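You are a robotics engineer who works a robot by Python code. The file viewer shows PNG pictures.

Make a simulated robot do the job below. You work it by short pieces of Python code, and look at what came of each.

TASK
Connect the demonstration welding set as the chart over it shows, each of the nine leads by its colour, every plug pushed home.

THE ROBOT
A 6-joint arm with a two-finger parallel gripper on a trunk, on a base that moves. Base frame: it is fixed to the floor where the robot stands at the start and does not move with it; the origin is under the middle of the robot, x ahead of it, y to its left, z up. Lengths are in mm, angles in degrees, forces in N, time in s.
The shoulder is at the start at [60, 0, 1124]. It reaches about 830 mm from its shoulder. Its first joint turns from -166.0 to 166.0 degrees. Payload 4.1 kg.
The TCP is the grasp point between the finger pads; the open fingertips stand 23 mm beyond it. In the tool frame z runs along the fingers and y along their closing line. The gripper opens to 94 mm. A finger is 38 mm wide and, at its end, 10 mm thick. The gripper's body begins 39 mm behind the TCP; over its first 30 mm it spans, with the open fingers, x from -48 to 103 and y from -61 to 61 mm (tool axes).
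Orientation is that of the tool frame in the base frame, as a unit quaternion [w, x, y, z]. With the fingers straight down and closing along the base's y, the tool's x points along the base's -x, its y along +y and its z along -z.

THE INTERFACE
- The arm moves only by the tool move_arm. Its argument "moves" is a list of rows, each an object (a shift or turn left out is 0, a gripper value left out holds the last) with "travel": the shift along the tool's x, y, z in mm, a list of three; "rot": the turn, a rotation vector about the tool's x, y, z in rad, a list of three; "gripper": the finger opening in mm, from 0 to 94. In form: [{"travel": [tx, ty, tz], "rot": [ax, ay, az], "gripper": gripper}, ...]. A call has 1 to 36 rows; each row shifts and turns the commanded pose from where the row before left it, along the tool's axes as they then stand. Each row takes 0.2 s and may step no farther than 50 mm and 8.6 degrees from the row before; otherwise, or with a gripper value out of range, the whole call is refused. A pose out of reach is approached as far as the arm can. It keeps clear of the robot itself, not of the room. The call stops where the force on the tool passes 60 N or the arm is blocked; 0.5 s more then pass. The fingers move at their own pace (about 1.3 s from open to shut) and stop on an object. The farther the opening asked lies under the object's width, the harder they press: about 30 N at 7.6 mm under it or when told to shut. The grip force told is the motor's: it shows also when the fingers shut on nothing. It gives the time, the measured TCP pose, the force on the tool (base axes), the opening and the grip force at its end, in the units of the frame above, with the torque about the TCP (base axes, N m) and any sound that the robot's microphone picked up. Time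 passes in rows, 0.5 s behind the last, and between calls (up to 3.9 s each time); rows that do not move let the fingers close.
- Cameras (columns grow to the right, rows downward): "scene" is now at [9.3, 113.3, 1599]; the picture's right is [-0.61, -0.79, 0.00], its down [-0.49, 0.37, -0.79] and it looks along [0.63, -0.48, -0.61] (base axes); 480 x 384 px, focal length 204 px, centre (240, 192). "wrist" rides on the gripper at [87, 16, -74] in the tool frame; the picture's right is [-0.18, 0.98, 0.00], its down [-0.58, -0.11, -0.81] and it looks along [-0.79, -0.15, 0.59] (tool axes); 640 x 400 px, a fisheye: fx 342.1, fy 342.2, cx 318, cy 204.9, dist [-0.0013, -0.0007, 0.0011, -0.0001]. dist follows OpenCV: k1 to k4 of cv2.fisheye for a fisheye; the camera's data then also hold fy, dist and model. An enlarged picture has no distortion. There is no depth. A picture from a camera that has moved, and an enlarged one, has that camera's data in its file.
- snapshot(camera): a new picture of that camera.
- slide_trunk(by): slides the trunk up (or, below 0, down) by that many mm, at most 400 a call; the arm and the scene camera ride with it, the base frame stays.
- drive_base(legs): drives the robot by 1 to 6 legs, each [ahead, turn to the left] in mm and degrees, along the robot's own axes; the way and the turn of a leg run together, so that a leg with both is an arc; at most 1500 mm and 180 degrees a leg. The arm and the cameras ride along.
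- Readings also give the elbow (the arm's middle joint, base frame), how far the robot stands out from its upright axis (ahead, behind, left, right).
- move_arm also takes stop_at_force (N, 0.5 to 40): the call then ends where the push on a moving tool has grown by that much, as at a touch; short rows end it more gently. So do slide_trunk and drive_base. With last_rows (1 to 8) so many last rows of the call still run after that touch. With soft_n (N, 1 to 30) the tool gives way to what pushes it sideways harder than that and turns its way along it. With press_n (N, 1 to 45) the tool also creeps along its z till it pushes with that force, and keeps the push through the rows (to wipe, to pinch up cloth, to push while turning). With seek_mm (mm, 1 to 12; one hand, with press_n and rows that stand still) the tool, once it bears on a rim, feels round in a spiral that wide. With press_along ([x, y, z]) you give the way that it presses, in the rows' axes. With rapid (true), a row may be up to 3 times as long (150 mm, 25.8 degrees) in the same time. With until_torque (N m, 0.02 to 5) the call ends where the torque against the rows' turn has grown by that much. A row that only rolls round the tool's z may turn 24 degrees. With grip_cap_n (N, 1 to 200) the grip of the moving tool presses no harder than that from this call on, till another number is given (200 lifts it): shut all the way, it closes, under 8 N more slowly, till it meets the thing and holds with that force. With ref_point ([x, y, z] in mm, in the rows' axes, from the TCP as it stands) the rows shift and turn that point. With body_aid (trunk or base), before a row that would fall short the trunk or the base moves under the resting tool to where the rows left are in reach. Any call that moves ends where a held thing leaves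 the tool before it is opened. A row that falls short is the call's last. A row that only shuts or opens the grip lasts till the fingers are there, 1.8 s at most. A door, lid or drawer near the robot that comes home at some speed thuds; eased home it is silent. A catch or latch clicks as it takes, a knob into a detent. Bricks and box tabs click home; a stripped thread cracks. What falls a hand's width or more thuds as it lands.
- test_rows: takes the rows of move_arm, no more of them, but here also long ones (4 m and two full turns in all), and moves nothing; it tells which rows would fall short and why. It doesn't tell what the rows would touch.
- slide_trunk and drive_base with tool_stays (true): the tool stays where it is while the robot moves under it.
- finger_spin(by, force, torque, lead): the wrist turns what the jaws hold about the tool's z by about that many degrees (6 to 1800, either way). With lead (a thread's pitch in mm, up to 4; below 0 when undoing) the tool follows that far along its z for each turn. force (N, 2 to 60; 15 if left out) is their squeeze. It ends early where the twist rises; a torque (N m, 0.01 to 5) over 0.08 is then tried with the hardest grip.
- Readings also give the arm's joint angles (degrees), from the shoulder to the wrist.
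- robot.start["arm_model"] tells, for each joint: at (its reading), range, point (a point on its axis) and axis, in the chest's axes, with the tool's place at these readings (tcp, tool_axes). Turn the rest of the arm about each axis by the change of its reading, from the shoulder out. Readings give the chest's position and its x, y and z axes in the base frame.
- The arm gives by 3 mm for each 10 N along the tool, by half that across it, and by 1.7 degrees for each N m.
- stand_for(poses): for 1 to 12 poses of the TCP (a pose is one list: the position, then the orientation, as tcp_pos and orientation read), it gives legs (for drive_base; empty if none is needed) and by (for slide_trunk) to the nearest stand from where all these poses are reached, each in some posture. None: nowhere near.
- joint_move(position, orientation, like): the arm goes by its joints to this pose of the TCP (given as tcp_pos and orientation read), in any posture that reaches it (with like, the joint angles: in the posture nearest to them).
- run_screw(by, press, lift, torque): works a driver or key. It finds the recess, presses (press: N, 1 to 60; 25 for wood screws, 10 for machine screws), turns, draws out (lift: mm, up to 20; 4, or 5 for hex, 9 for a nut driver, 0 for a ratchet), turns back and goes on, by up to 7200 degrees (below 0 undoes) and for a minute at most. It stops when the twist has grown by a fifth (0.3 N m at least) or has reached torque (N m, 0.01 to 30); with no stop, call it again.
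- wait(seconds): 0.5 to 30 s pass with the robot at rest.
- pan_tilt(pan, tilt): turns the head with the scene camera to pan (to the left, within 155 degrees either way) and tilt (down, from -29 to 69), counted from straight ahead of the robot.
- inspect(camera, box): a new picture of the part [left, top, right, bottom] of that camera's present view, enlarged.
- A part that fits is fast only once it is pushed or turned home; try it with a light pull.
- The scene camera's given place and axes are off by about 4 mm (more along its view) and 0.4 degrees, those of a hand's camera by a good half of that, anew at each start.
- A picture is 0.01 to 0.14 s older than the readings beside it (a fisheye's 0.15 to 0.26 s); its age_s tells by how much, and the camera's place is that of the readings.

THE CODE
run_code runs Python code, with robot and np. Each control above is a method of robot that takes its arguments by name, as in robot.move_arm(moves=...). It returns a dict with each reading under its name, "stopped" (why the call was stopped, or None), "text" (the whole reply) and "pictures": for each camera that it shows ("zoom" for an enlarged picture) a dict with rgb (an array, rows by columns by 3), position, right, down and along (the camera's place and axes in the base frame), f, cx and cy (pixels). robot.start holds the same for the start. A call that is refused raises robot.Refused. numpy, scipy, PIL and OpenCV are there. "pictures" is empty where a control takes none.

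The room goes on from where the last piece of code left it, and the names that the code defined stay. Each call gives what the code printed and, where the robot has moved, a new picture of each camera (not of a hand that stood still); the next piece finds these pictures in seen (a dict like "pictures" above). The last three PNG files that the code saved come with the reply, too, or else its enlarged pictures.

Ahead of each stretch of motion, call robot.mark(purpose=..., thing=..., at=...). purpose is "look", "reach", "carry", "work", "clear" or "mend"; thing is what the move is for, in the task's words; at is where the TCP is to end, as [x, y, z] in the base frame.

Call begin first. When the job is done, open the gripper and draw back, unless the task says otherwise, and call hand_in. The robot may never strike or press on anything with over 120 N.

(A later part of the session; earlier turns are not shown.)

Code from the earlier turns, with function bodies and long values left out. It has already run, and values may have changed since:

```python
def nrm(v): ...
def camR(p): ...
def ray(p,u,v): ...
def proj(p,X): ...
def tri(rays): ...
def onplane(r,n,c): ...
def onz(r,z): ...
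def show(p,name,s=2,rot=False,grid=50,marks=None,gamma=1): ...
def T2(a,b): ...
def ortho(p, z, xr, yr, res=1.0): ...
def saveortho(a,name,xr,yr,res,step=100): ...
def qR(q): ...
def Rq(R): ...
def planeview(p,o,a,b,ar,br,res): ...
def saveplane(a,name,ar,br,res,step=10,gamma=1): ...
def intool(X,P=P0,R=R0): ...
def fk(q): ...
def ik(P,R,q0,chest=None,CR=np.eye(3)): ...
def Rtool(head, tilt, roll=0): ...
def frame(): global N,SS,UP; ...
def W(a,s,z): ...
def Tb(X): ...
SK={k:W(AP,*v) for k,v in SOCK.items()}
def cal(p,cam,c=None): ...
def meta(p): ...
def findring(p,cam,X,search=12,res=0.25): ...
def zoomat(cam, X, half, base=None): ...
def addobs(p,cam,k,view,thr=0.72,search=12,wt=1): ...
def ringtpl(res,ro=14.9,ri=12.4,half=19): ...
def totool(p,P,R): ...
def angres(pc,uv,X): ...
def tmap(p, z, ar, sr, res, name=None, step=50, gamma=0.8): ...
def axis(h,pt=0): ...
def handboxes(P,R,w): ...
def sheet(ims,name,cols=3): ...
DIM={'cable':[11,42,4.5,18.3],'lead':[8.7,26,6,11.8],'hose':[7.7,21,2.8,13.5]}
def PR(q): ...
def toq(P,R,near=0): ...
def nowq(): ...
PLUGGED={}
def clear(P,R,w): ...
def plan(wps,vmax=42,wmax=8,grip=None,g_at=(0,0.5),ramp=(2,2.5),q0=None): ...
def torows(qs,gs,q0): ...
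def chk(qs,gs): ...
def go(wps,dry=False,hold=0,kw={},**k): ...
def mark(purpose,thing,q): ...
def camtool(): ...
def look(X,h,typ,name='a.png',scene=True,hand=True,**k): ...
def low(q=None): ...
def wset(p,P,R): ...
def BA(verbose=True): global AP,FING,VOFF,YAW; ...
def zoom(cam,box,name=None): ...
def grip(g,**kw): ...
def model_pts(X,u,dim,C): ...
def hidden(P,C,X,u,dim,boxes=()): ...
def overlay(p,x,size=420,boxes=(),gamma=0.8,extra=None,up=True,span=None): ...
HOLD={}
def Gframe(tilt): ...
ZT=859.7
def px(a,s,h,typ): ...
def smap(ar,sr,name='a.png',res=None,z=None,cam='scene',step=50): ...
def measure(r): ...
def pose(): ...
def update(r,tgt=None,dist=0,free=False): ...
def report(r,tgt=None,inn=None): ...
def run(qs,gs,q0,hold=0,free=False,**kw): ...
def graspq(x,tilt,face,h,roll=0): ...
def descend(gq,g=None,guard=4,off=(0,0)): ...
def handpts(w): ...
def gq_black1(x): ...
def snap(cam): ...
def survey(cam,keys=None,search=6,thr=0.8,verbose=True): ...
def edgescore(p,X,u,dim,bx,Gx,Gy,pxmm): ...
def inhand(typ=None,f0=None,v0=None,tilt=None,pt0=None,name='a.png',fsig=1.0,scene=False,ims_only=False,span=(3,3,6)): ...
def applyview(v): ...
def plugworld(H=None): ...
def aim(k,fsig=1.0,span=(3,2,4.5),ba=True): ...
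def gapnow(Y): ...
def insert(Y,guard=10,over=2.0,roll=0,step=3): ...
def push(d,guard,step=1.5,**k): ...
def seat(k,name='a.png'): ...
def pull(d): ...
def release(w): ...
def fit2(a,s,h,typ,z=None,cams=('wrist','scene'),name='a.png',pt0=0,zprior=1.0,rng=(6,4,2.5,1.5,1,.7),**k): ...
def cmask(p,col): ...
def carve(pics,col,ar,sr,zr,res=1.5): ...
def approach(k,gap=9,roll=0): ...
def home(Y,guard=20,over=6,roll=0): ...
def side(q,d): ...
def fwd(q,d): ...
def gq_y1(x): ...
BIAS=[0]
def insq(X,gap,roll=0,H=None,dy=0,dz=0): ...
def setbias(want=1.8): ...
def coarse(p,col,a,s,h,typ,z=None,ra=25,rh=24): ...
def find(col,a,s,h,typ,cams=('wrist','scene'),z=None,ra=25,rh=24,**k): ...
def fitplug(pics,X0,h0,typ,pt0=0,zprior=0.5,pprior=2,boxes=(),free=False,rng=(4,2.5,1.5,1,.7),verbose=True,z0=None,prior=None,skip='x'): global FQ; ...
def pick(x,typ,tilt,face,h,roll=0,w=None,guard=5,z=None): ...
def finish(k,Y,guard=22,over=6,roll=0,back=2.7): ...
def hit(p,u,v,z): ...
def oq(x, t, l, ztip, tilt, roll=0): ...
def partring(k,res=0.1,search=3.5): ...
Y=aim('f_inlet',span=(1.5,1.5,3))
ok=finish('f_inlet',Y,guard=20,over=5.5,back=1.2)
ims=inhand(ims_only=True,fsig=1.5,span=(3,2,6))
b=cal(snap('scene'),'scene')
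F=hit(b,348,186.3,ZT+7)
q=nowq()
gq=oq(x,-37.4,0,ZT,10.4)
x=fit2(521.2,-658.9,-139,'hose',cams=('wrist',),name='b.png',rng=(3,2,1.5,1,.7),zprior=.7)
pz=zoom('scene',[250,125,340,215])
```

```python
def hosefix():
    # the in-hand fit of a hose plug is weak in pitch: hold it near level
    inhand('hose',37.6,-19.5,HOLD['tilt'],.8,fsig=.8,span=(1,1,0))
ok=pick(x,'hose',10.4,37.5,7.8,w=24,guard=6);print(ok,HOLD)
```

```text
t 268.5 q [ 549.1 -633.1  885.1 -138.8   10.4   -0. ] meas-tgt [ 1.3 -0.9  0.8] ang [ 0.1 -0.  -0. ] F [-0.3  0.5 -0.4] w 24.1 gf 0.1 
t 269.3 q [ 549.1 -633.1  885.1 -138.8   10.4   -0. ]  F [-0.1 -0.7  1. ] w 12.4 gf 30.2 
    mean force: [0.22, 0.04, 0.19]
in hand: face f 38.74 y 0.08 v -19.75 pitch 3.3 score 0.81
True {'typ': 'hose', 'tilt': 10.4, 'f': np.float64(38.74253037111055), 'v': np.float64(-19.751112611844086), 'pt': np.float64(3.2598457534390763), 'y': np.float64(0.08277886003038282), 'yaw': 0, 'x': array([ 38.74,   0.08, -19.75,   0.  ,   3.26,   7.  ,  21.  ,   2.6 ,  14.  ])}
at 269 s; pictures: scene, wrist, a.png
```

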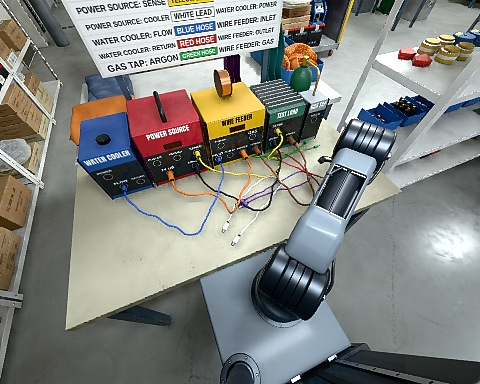

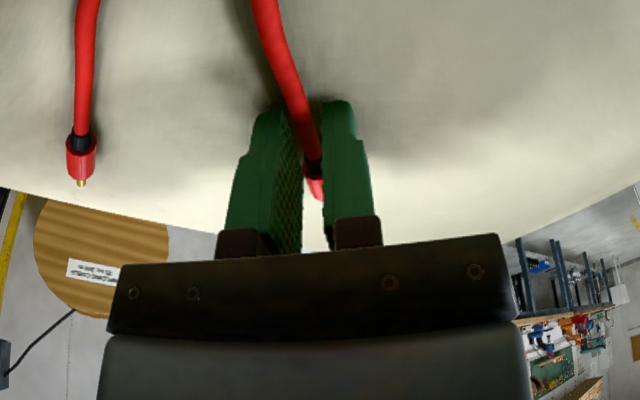

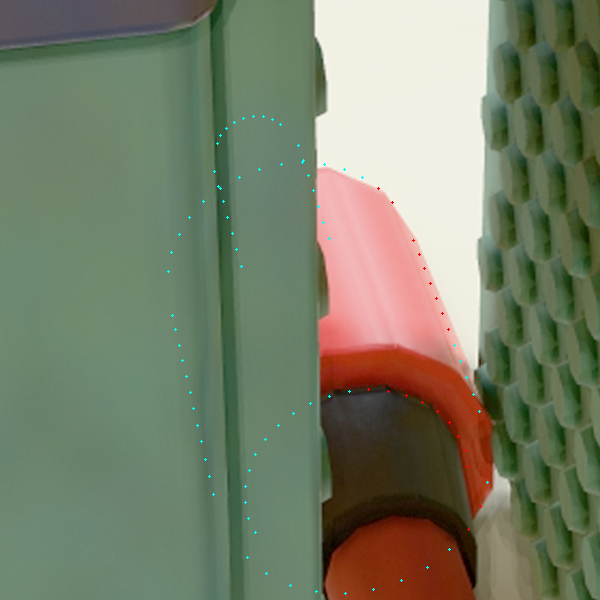

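```python
BIAS[0]=2;q=nowq()
so=insq(SK['c_return'],DIM['hose'][3]+11);print(so)
mark('carry','red hose',so)
r=go([fwd(q,5)+[0,-6,20,3,2,0],np.array([545,-715,950,-122,22,0.]),np.array([540,-795,1010,-115,34,0.])],vmax=24)
inhand(fsig=1,span=(2,2,8))
pz=zoom('scene',[250,120,360,230]); show(pz,'z1.png',s=1100/pz['rgb'].shape[1],grid=0)
```

```text
[787.81 153.04 937.61  -0.     9.14   0.  ]
rows 11 min panel gap 194.7 table gap 5.7 ik err 0.0 
 j min [ 55.  54.   0.  46. -34.  45.  71.] max [ 59.  63.   0.  80. -15.  55.  93.] end [ 59.  63.   0.  46. -34.  55.  71.]
t 271.9 q [ 540.8 -795.3 1009.7 -114.9   34.     0.1] meas-tgt [ 1.9 -0.7 -0.6] ang [ 0.1 -0.   0.1] F [-0.5  0.1 -0.8] w 12.4 gf 30.1 
in hand: face f 38.52 y -0.13 v -19.82 pitch 3.2 score 0.76
at 272 s; pictures: scene, wrist, a.png, z1.png
```

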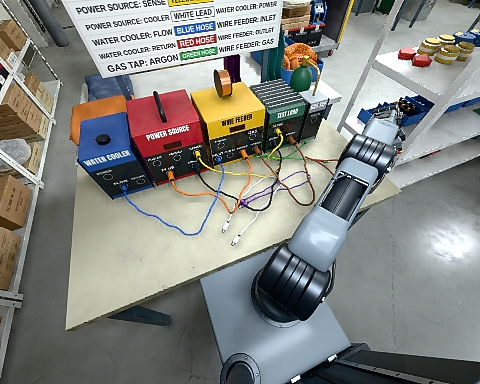

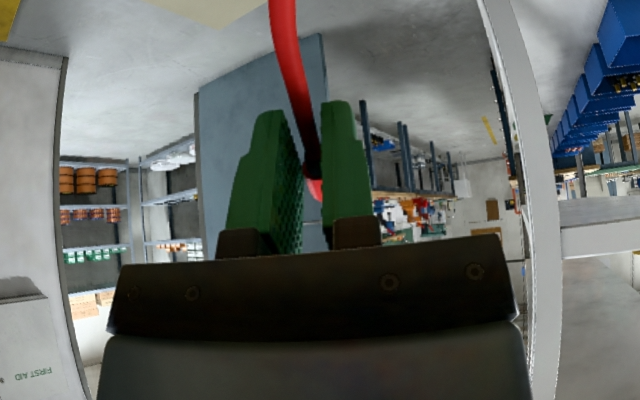

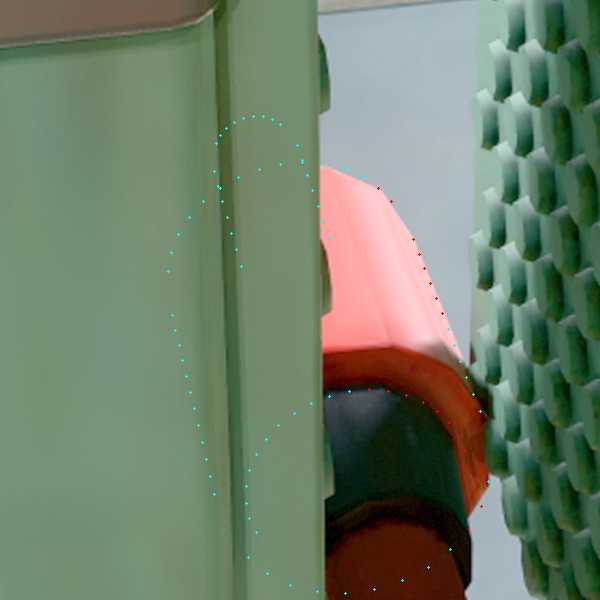

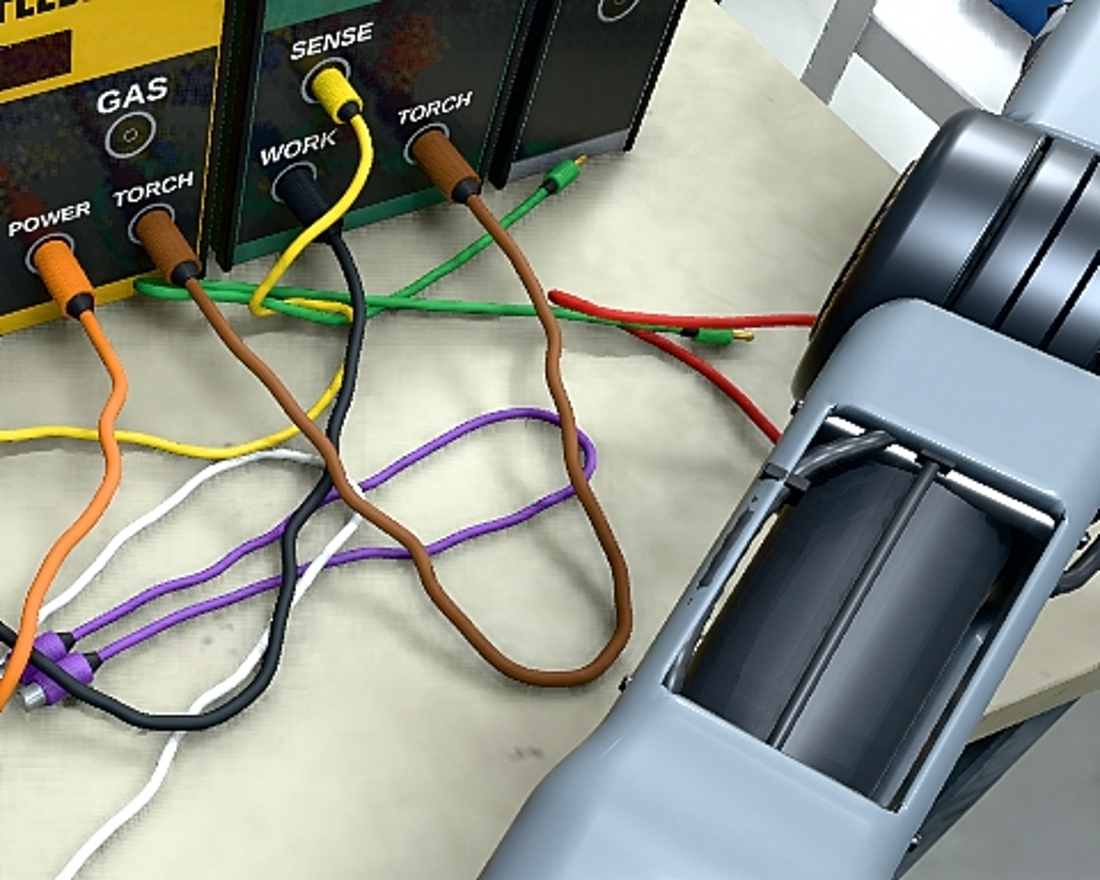

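```python
r=go([np.array([535,-855,1100,-110,48,0.]),np.array([545,-835,1230,-104,58,0.]),np.array([570,-760,1350,-92,62,0.])],vmax=28)
pz=zoom('scene',[250,90,390,230]); show(pz,'z1.png',s=1100/pz['rgb'].shape[1],grid=0)
```

```text
rows 16 min panel gap 227.0 table gap 125.7 ik err 23.7 
 j min [ 54.  59.   0.   2. -42.  56.  35.] max [ 61.  78.   0.  43. -35.  72.  71.] end [ 54.  59.   0.   2. -36.  72.  35.]
Traceback (most recent call last):
  File "code154", line 1, in <module>
    r=go([np.array([535,-855,1100,-110,48,0.]),np.array([545,-835,1230,-104,58,0.]),np.array([570,-760,1350,-92,62,0.])],vmax=28)
  File "code25", line 73, in go
    assert e<6, 'out of reach'
           ^^^
AssertionError: out of reach
at 272 s; pictures: none, as the robot has not moved
```

```python
wp=[np.array([528,-840,1100,-112,50,0.]),np.array([530,-815,1220,-108,58,0.]),np.array([560,-730,1340,-95,62,0.])]
r=go(wp,vmax=28)
pz=zoom('scene',[250,90,390,230]); show(pz,'z1.png',s=1100/pz['rgb'].shape[1],grid=0)
```

```text
rows 16 min panel gap 227.4 table gap 126.3 ik err 0.0 
 j min [ 53.  27.   0.  37. -54.  49.  62.] max [ 60.  65.   0.  62. -35.  55.  72.] end [ 53.  27.   0.  62. -51.  49.  62.]
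t 275.6 q [ 560.6 -730.  1340.1  -95.    61.9   -0. ] meas-tgt [ 1.1 -0.1  0.2] ang [ 0.  -0.1 -0. ] F [ 0.1  0.1 -1.2] w 12.4 gf 30.3
at 276 s; pictures: scene, wrist, z1.png
```

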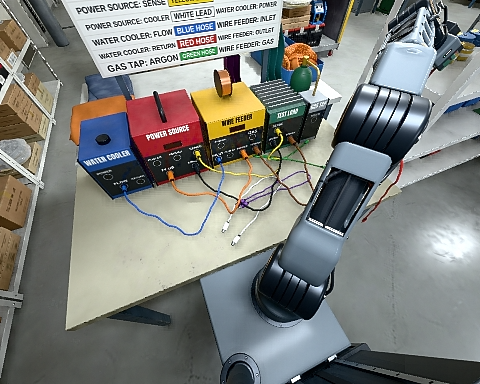

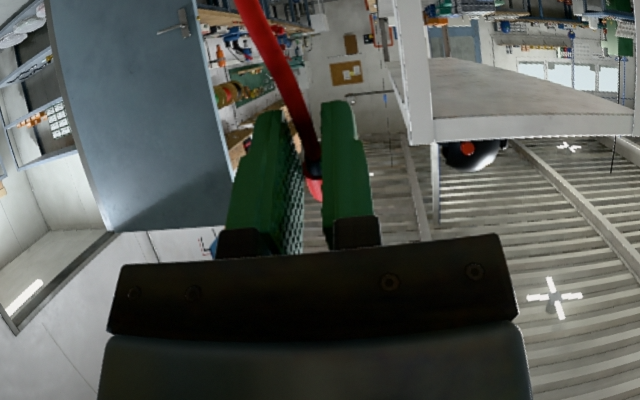

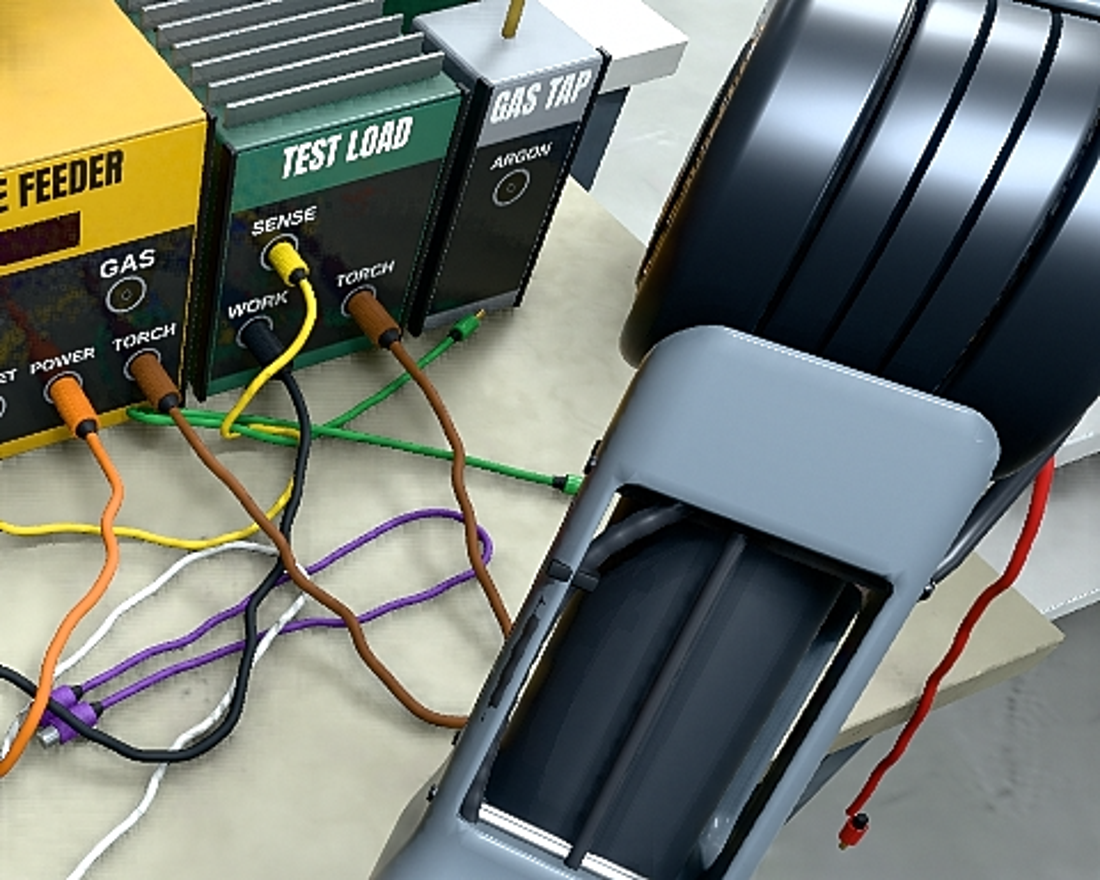

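```python
wp=[np.array([600,-650,1470,-82,62,0.]),np.array([700,-440,1530,-50,62,0.]),np.array([750,-100,1535,0,62,0.]),np.array([755,160,1490,30,60,0.]),np.array([725,290,1330,40,48,0.])]
r=go(wp,vmax=38)
pz=zoom('scene',[40,100,260,320]); show(pz,'z1.png',s=1100/pz['rgb'].shape[1],grid=0)
```

```text
rows 35 min panel gap 999.0 table gap 432.1 ik err 0.0 
 j min [-46.   1.   0.  42. -50.  48.   5.] max [52. 30.  0. 63. -5. 62. 60.] end [-46.  30.   0.  54.  -6.  48.   8.]
t 286.7 q [ 723.9  289.7 1329.5   40.1   48.1    0. ] meas-tgt [-1.9 -0.6 -1. ] ang [0.1 0.1 0. ] F [ 0.8 -0.8 -0.4] w 12.4 gf 29.8
at 287 s; pictures: scene, wrist, z1.png
```

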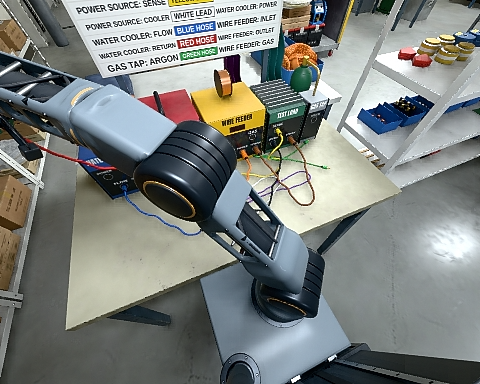

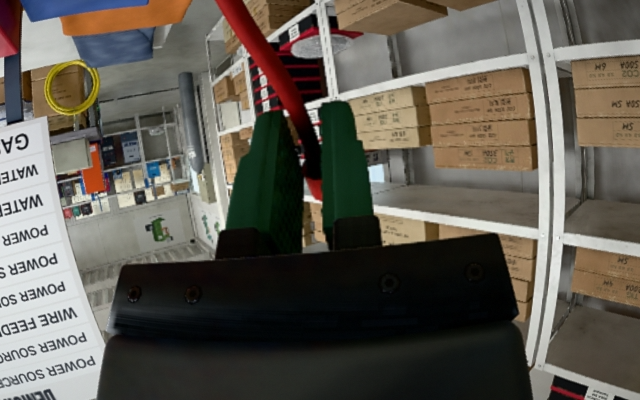

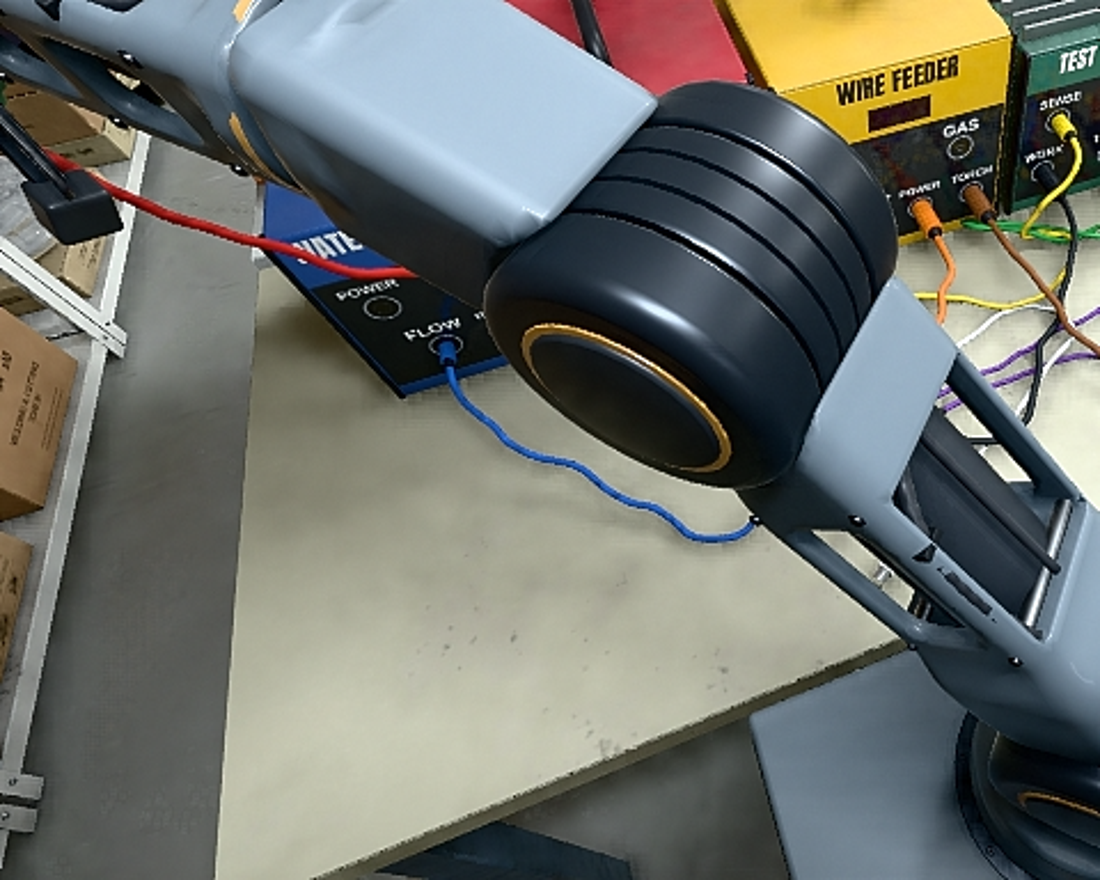

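```python
r=go([np.array([660,335,1280,42,44,0.]),np.array([605,350,1190,42,36,0.])],vmax=26)
pz=zoom('scene',[40,70,260,290]); show(pz,'z1.png',s=1100/pz['rgb'].shape[1],grid=0)
```

```text
rows 10 min panel gap 999.0 table gap 300.5 ik err 0.0 
 j min [-60.  28.   0.  56. -15.  42.   9.] max [-47.  29.   0.  75.  -6.  48.  26.] end [-60.  29.   0.  75. -15.  42.  26.]
t 290.1 q [ 605.   349.8 1189.6   42.1   35.9   -0.1] meas-tgt [ 0.1 -0.5 -0.9] ang [ 0.1 -0.1 -0.1] F [ 0.2 -0.4 -1.1] w 12.4 gf 29.7
at 290 s; pictures: scene, wrist, z1.png
```

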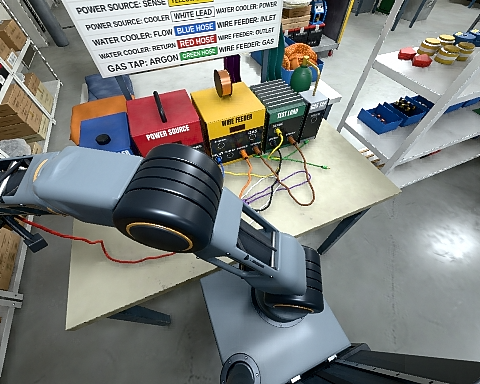

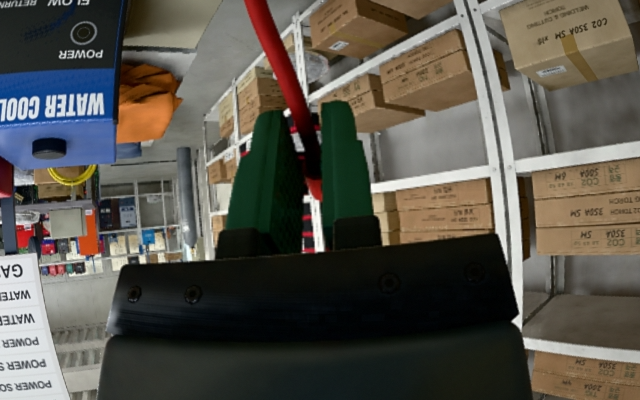

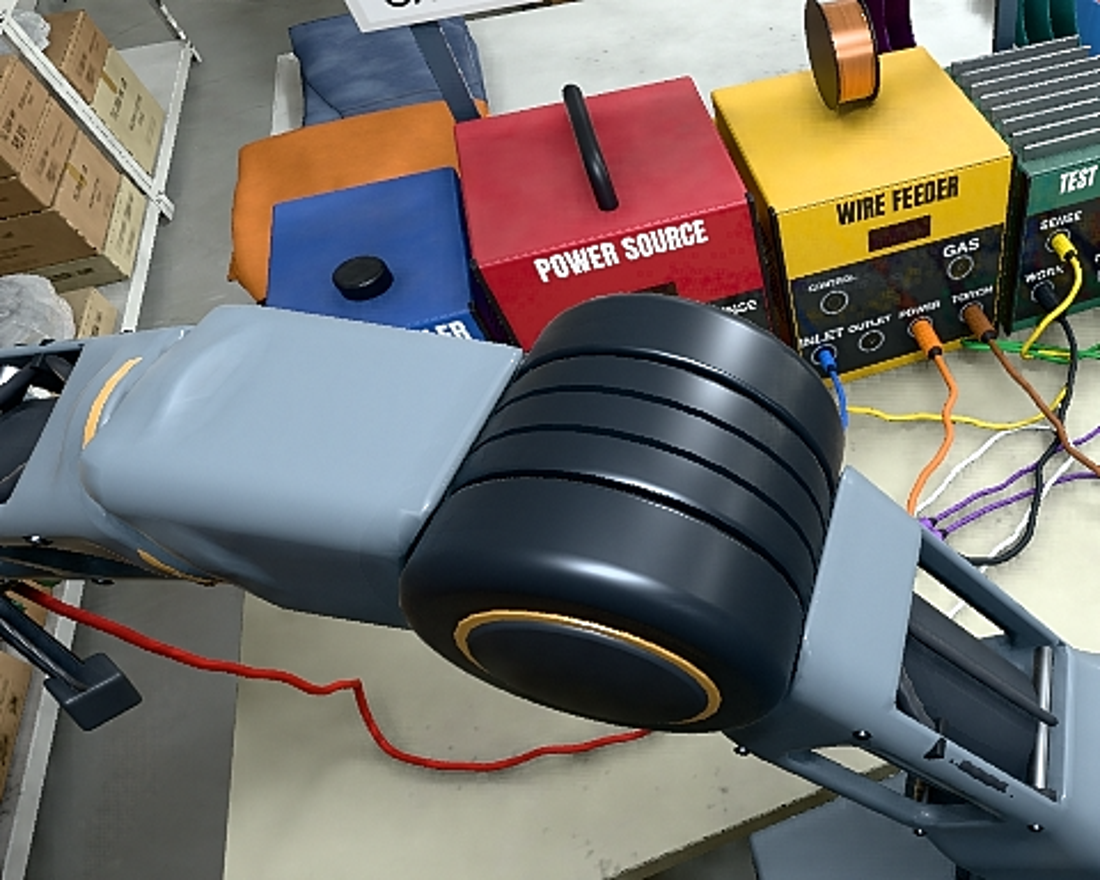

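```python
inhand(fsig=1,span=(2,2,6),name='b.png');HOLD['pt']=min(HOLD['pt'],2.2);BIAS[0]=2.75
so=insq(SK['c_return'],DIM['hose'][3]+11);print(so)
r=go([np.array([660,285,1060,20,22,0.]),so+[-35,18,40,3,2,0],so+[-10,2,8,0,0,0],so],vmax=34)
Y=aim('c_return',span=(1.5,1.5,3))
pz=zoom('scene',[80,130,260,310]); show(pz,'z1.png',s=1100/pz['rgb'].shape[1],grid=0)
```

```text
in hand: face f 38.25 y -0.12 v -19.67 pitch 2.5 score 0.74
[787.67 153.24 936.2    0.    10.95  -0.  ]
rows 14 min panel gap 25.6 table gap 50.3 ik err 0.0 
 j min [-60.  30.   0.  66. -18.  43.  27.] max [-33.  57.   0.  78.  -8.  48.  43.] end [-33.  57.   0.  66.  -8.  48.  38.]
t 293.8 q [786.9 152.9 935.9  -0.1  11.1   0. ] meas-tgt [-1.4 -0.7 -0.5] ang [-0.1  0.1  0. ] F [ 0.3 -0.4  0.7] w 12.4 gf 29.4 
wrist {'p_feeder': (0.95, [1.7, 0.2])}
in hand: face f 38.71 y 0.22 v -19.68 pitch 2.7 score 0.83
ring fit 0.98 shift (right,down,scale) [ 0.81 -0.37  1.  ] | tip - hole (a,s,z) [-11.72  -0.    -0.24] axis [-0.3  3.4] AP 851.2
at 294 s; pictures: scene, wrist, b.png, a.png, z1.png
```

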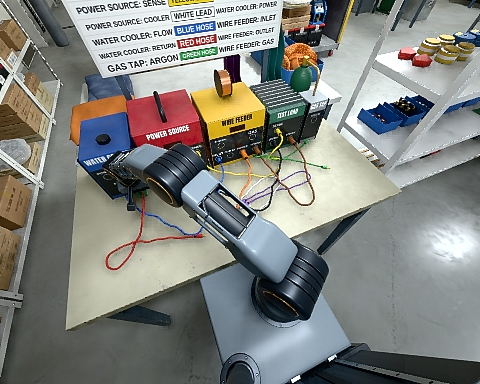

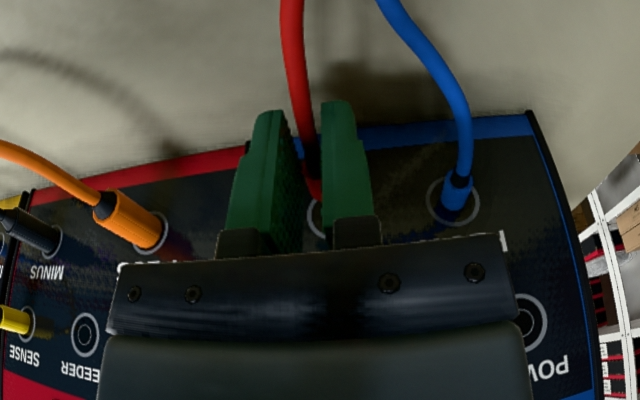

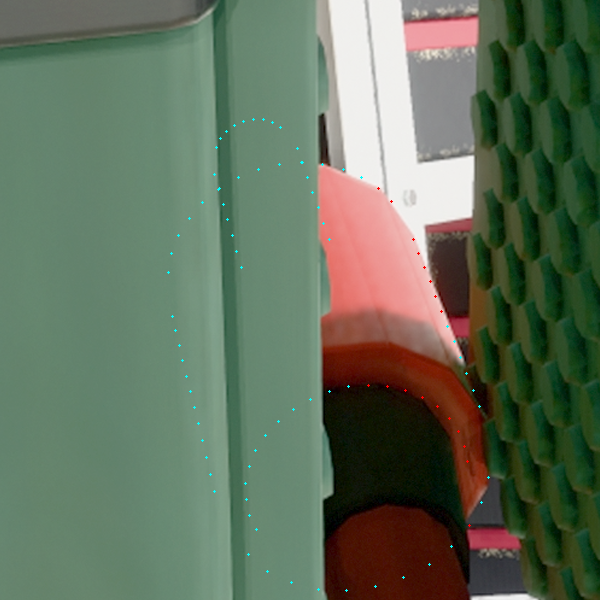

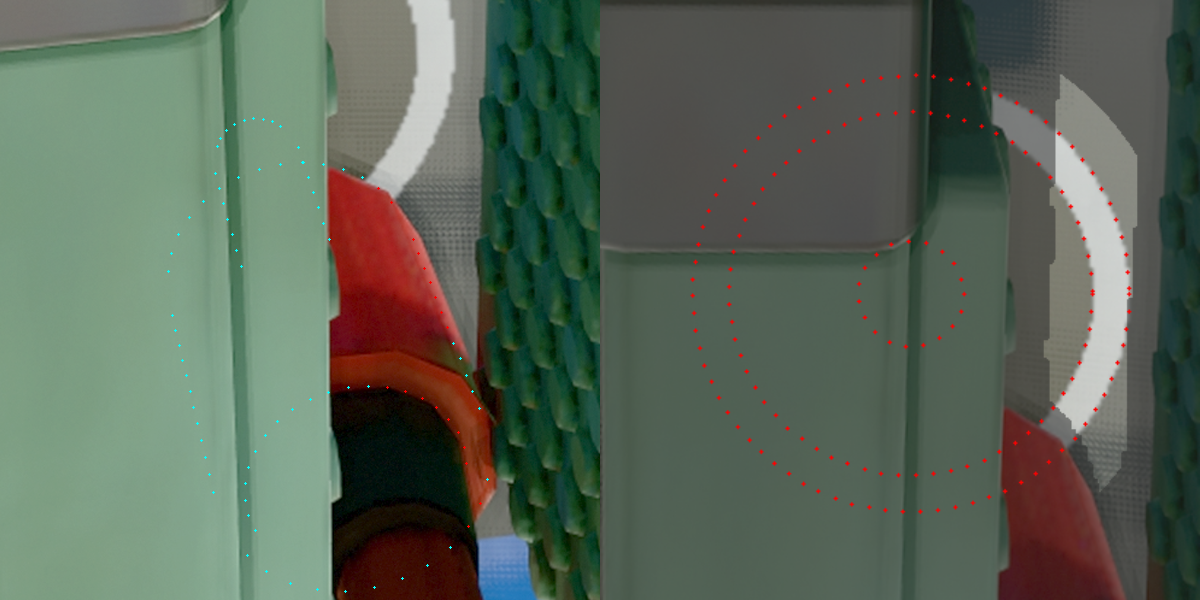

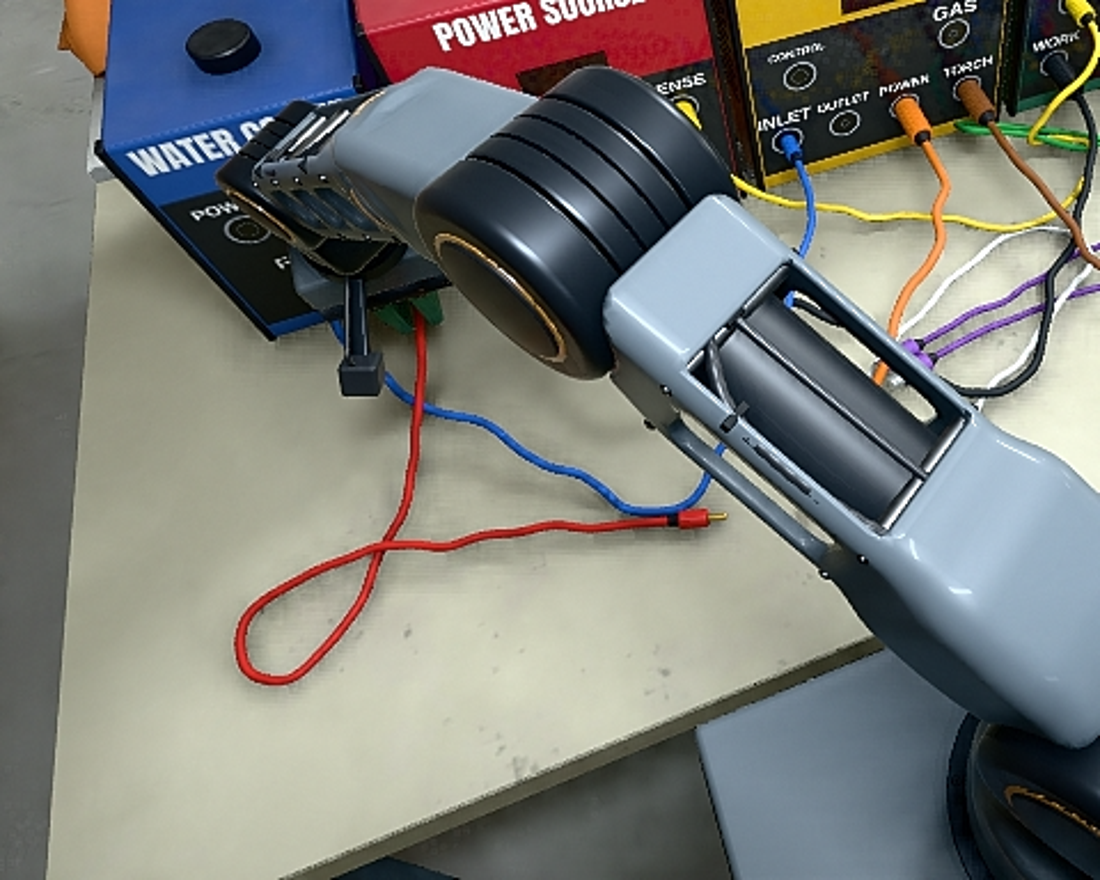

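```python
HOLD.update(f=38.5,v=-19.75,pt=2.3,y=.05);BIAS[0]=4
print(clear(*PR(insq(Y,0)),12.4),insq(Y,0))
mark('work','red hose',insq(Y,0))
ok=finish('c_return',Y,guard=20,over=5.5,back=1.8);print(ok,PLUGGED)
ims=inhand(ims_only=True,fsig=1.5,span=(3,2,6));sheet(ims,'a.png')
```

```text
(np.float64(2.3790831791253595), np.float64(49.49718598485049)) [812.15 152.4  935.67  -0.    12.1    0.  ]
t 296.3 q [812.8 152.6 936.4   0.1  11.4  -0.2] meas-tgt [0. 0. 0.] ang [ 0.1 -0.7 -0.2] F [-12.1  -0.2   0.8] w 12.4 gf 29.9 
    heard: snap
gap [-0.5  -0.24  0.33] torque [0.05, 0.22, 0.0]
t 297.4 q [812.2 152.6 936.1   0.3  12.2   0.1] meas-tgt [0. 0. 0.] ang [0.2 0.7 0.3] F [ 4.2  4.2 -0.9] w 12.4 gf 30.0 
    mean force: [4.45, 3.36, -0.35]
pull 4.0 N, moved -0.7 gap [-0.05 -0.46  0.08]
True {'p_minus': 'cable', 't_work': 'cable', 't_sense': 'lead', 'p_sense': 'lead', 'f_torch': 'cable', 't_torch': 'cable', 'p_plus': 'cable', 'f_power': 'cable', 'c_flow': 'hose', 'f_inlet': 'hose', 'c_return': 'hose'}
in hand: face f 38.96 y 0.13 v -18.62 pitch 6.0 score 0.84
at 297 s; pictures: scene, wrist, a.png
```

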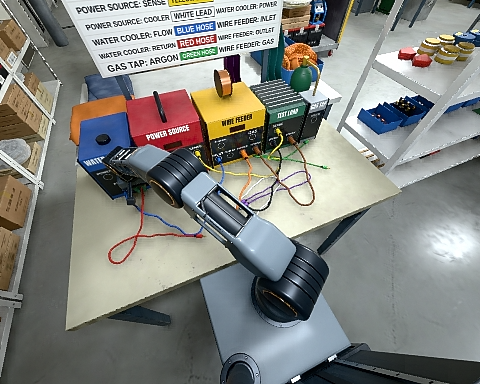

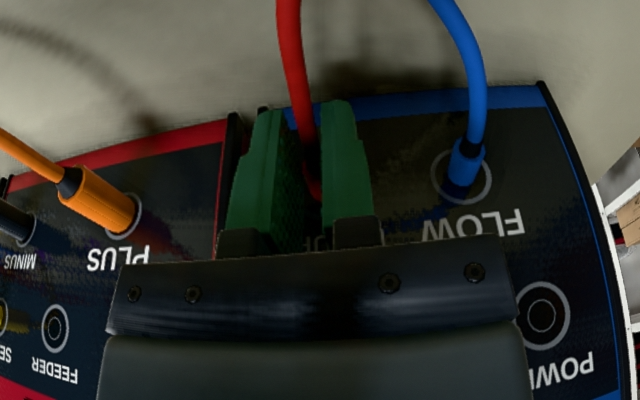

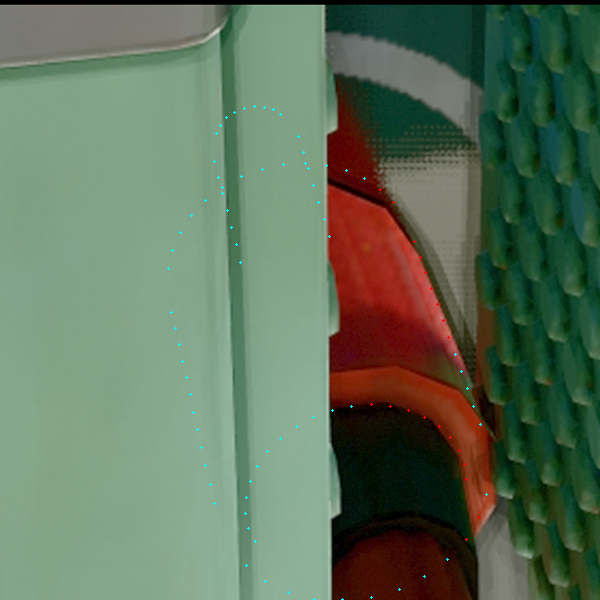

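```python
m,pw=smap((470,610),(-70,110),'c.png',cam='scene',z=ZT+7,step=10)
b=cal(snap('scene'),'scene');F=hit(b,203,237,ZT+7);print(F)
x=find('red',F[0],F[1],-105,'hose',cams=('scene',),name='b.png',ra=16,rh=20)
```

```text
[544.03 -13.72 866.7 ]
coarse 549.1 -11.2 -113 face [547.84 -12.2  866.51] head(table) -114.2 pitch -0.2  n 71 med 0.02
at 297 s; pictures: c.png, b.png
```

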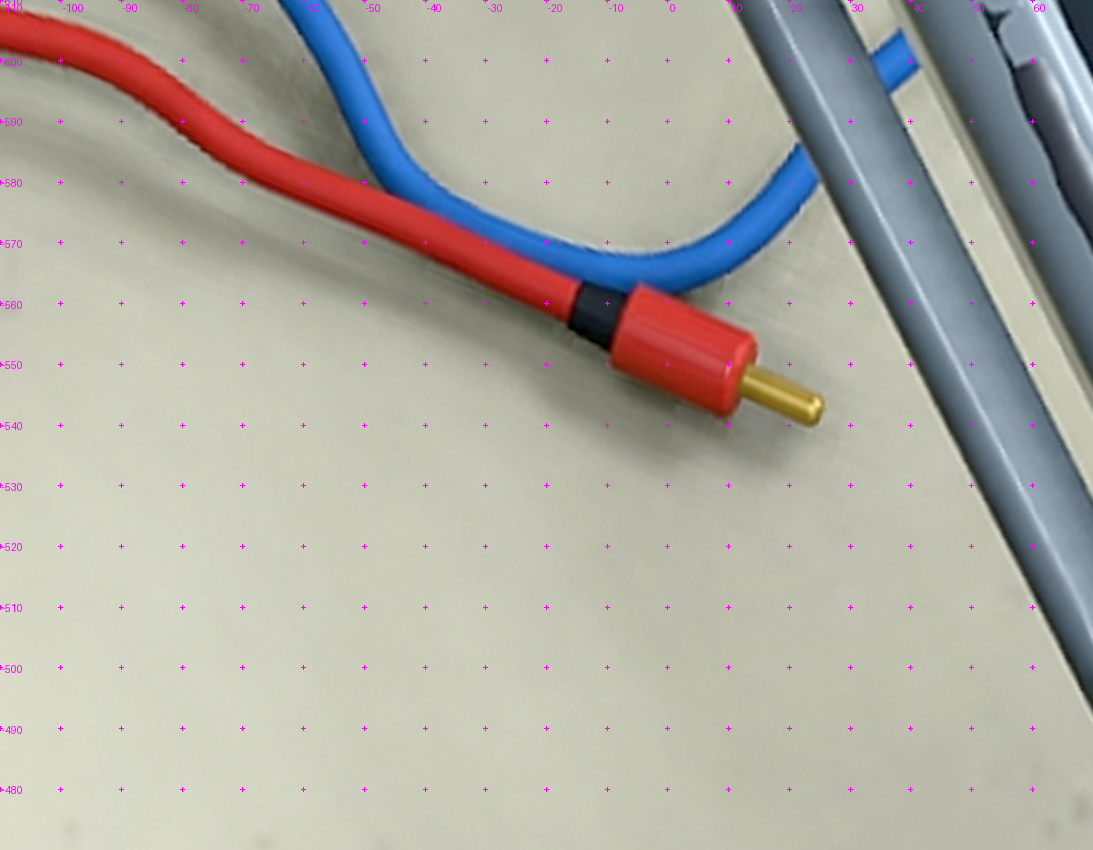

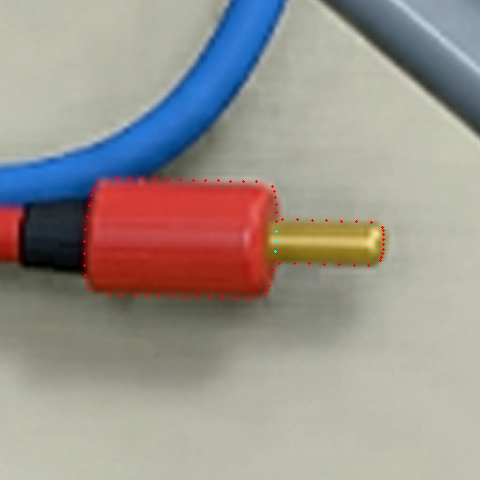

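```python
q=nowq();BIAS[0]=0
w1=oq(x,-18,0,895,1);print(w1)
mark('clear','red hose',q+[-12,0,45,0,0,0])
r=run([q+[1.5,0,0,0,0,0]]*2,[27,27],q,free=True)
mark('reach','red hose',oq(x,-37.4,22,ZT,10.4))
r=go([q+[-12,0,40,0,0,0],np.array([700,110,1000,-45,9,0.]),w1+[15,12,50,12,2,0],w1],grip=26)
xr=fit2(547.8,-12.2,-114,'hose',cams=('wrist',),name='b.png',rng=(3,2,1.5,1,.7),zprior=.7)
m,pw=smap((500,610),(-50,70),'c.png',cam='wrist',z=ZT+5,step=10)
```

```text
[ 555.22    4.22  918.33 -114.2     1.      0.  ]
t 298.2 q [811.6 152.5 935.6   0.3  12.2   0.2] meas-tgt [0. 0. 0.] ang [0. 0. 0.] F [ 0.3 -0.4  0.1] w 27.4 gf 0.1 
rows 18 min panel gap 5.1 table gap 35.3 ik err 0.0 
 j min [-36.  21.   0.  60. -12.  25.  36.] max [-31.  59.   0. 130.  -1.  52. 146.] end [-31.  26.   0. 130.  -1.  25. 146.]
t 302.3 q [ 554.9    4.6  919.1 -114.4    1.1   -0. ] meas-tgt [-0.5  0.6  1.2] ang [-0.2  0.1 -0. ] F [ 0.4  0.7 -0.1] w 26.3 gf 0.0 
face [547.93 -12.45 865.73] head(table) -114.2 pitch 0.2  n 85 med 0.15
at 302 s; pictures: scene, wrist, b.png, c.png
```

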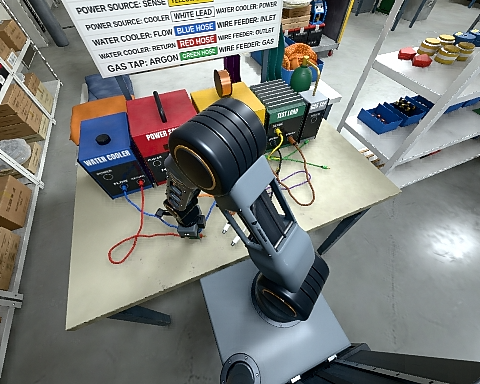

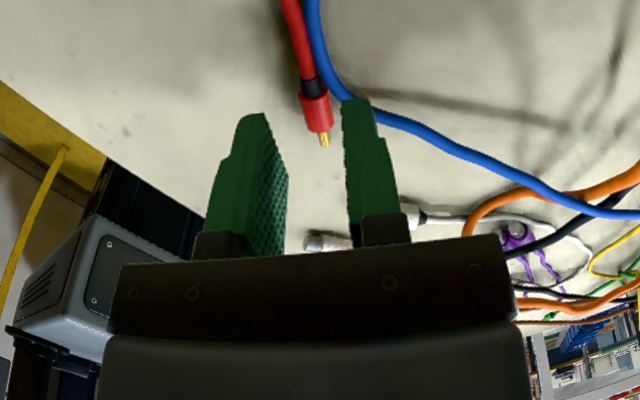

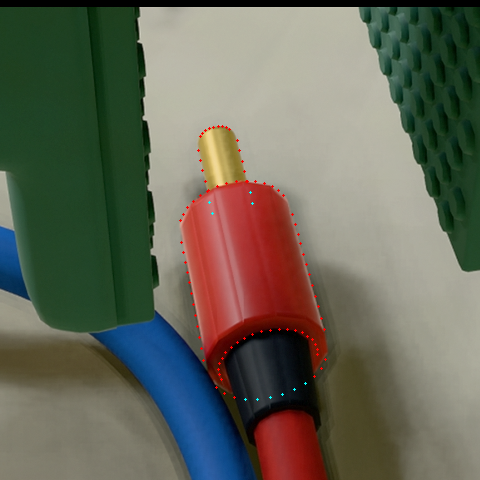

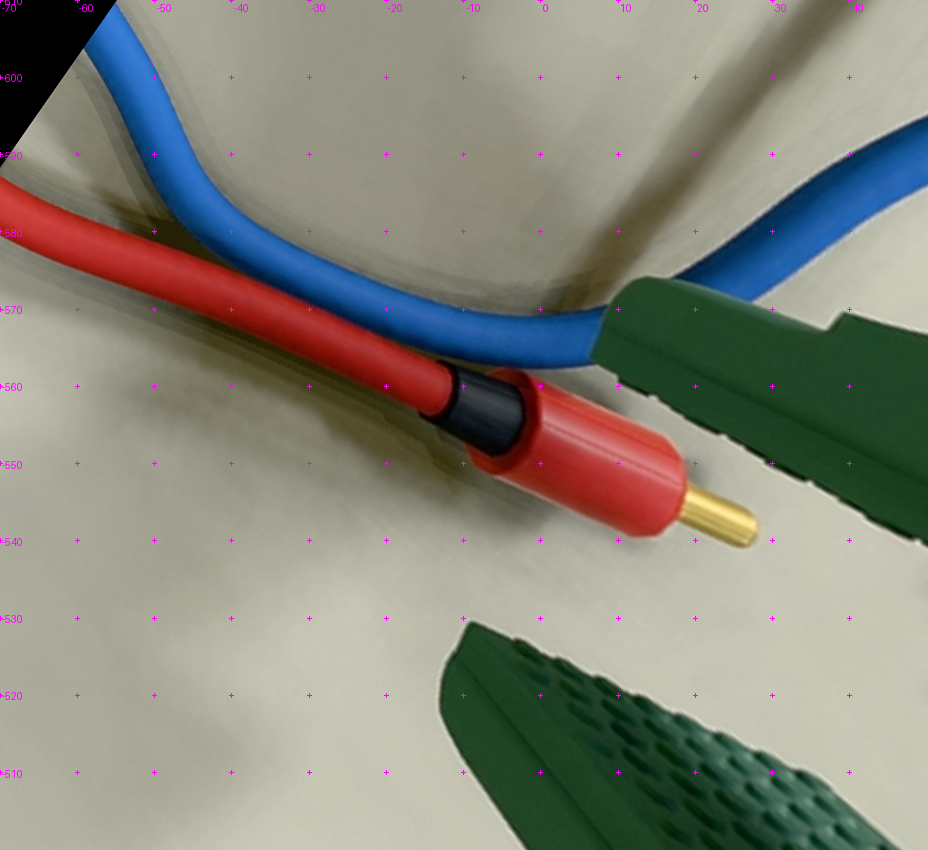

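```python
w2=oq(xr,-27,3,869.2,0);w3=oq(xr,-27,31,868.5,0)
qs,gs,q0=plan([w2+[0,0,10,0,0,0],w2],vmax=9)
r=run(qs,gs,q0)
w4=oq(xr,-36,25.5,876,9);w4[3]-=4
r=go([(w2+w3)/2+[0,0,.3,0,0,0],w3,w4],vmax=9)
F=Tb(xr[:3]);h=np.radians(-114.2)
x=find('red',F[0]+25*np.sin(h),F[1]-25*np.cos(h),-118,'hose',cams=('wrist',),name='b.png',ra=10,rh=14)
m,pw=smap((490,600),(-50,80),'c.png',cam='wrist',z=ZT+5,step=10)
```

```text
t 303.8 q [ 556.    13.5  893.  -114.2    0.    -0. ] meas-tgt [-0.6  0.3  1.9] ang [ 0.  0. -0.] F [ 0.5 -0.3 -0.3] w 26.3 gf 0.2 
rows 7 min panel gap 222.5 table gap 8.8 ik err 0.0 
 j min [-38.  30.   0. 125.  -7.  19. 146.] max [-32.  32.   0. 132.   0.  32. 162.] end [-38.  32.   0. 125.  -7.  32. 162.]
t 305.5 q [ 539.5   30.7  901.4 -118.1    9.1    0. ] meas-tgt [ 0.3 -0.4 -0.8] ang [0.  0.1 0. ] F [-0.1  0.1  0. ] w 26.3 gf 0.2 
coarse 523.5 -11.6 -104 face [524.27 -18.87 866.54] head(table) -97.1 pitch 0.8  n 29 med 0.20
at 306 s; pictures: scene, wrist, b.png, c.png
```

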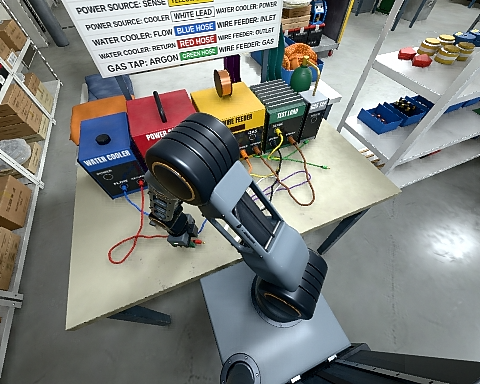

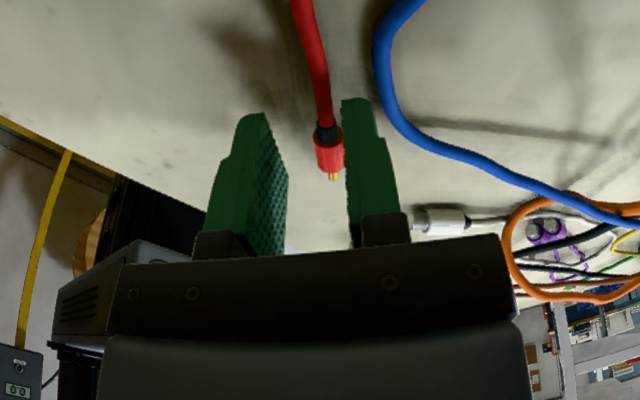

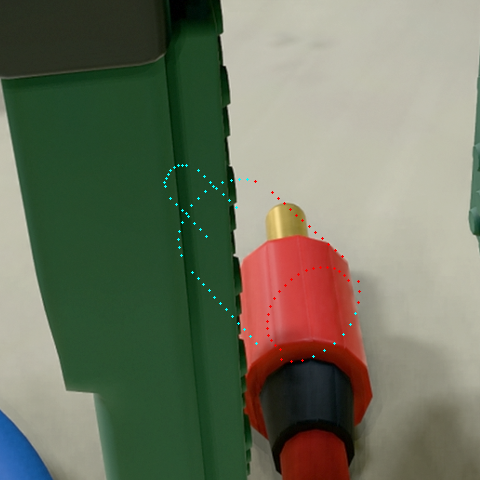

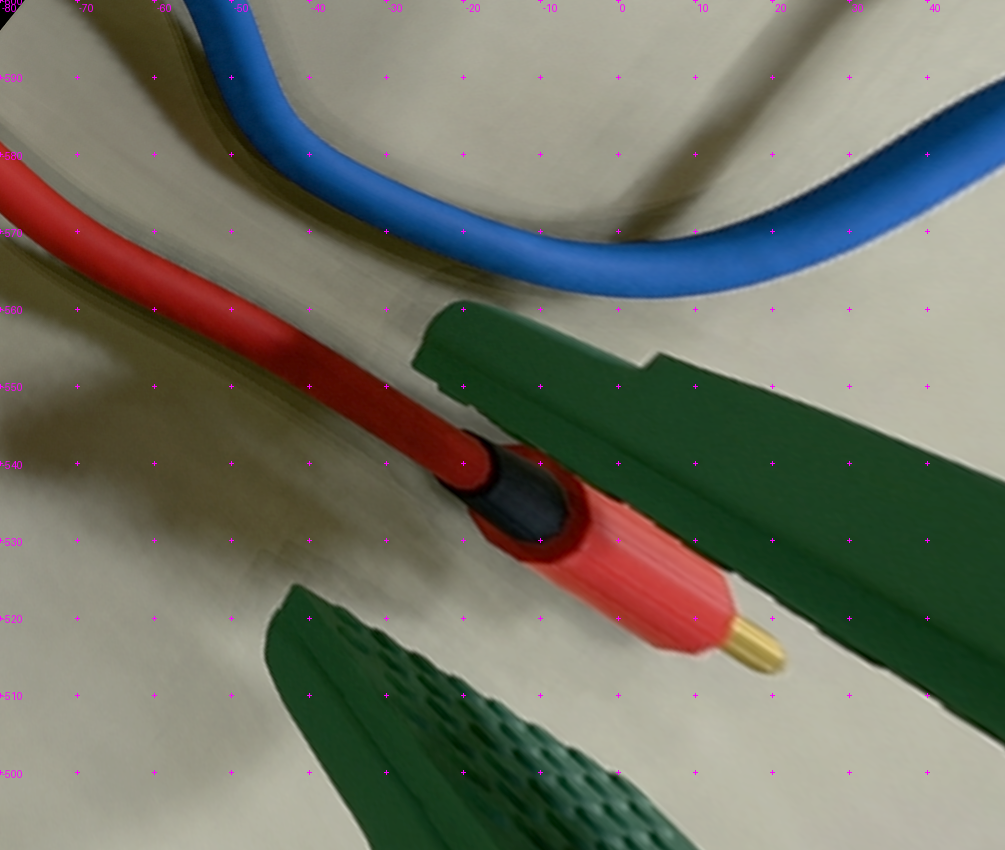

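```python
x=fit2(524,-5,-123,'hose',cams=('wrist',),name='b.png',rng=(3,2,1.5,1,.7),zprior=.7)
gq=oq(x,-37.3,0,ZT,10.6);print(gq,nowq())
```

```text
face [525.5   -3.35 866.64] head(table) -123.0 pitch 1.8  n 56 med 0.05
[ 545.79   27.95  885.8  -122.95   10.6     0.  ] [ 539.49   30.69  901.41 -118.13    9.12    0.04]
at 306 s; pictures: b.png
```

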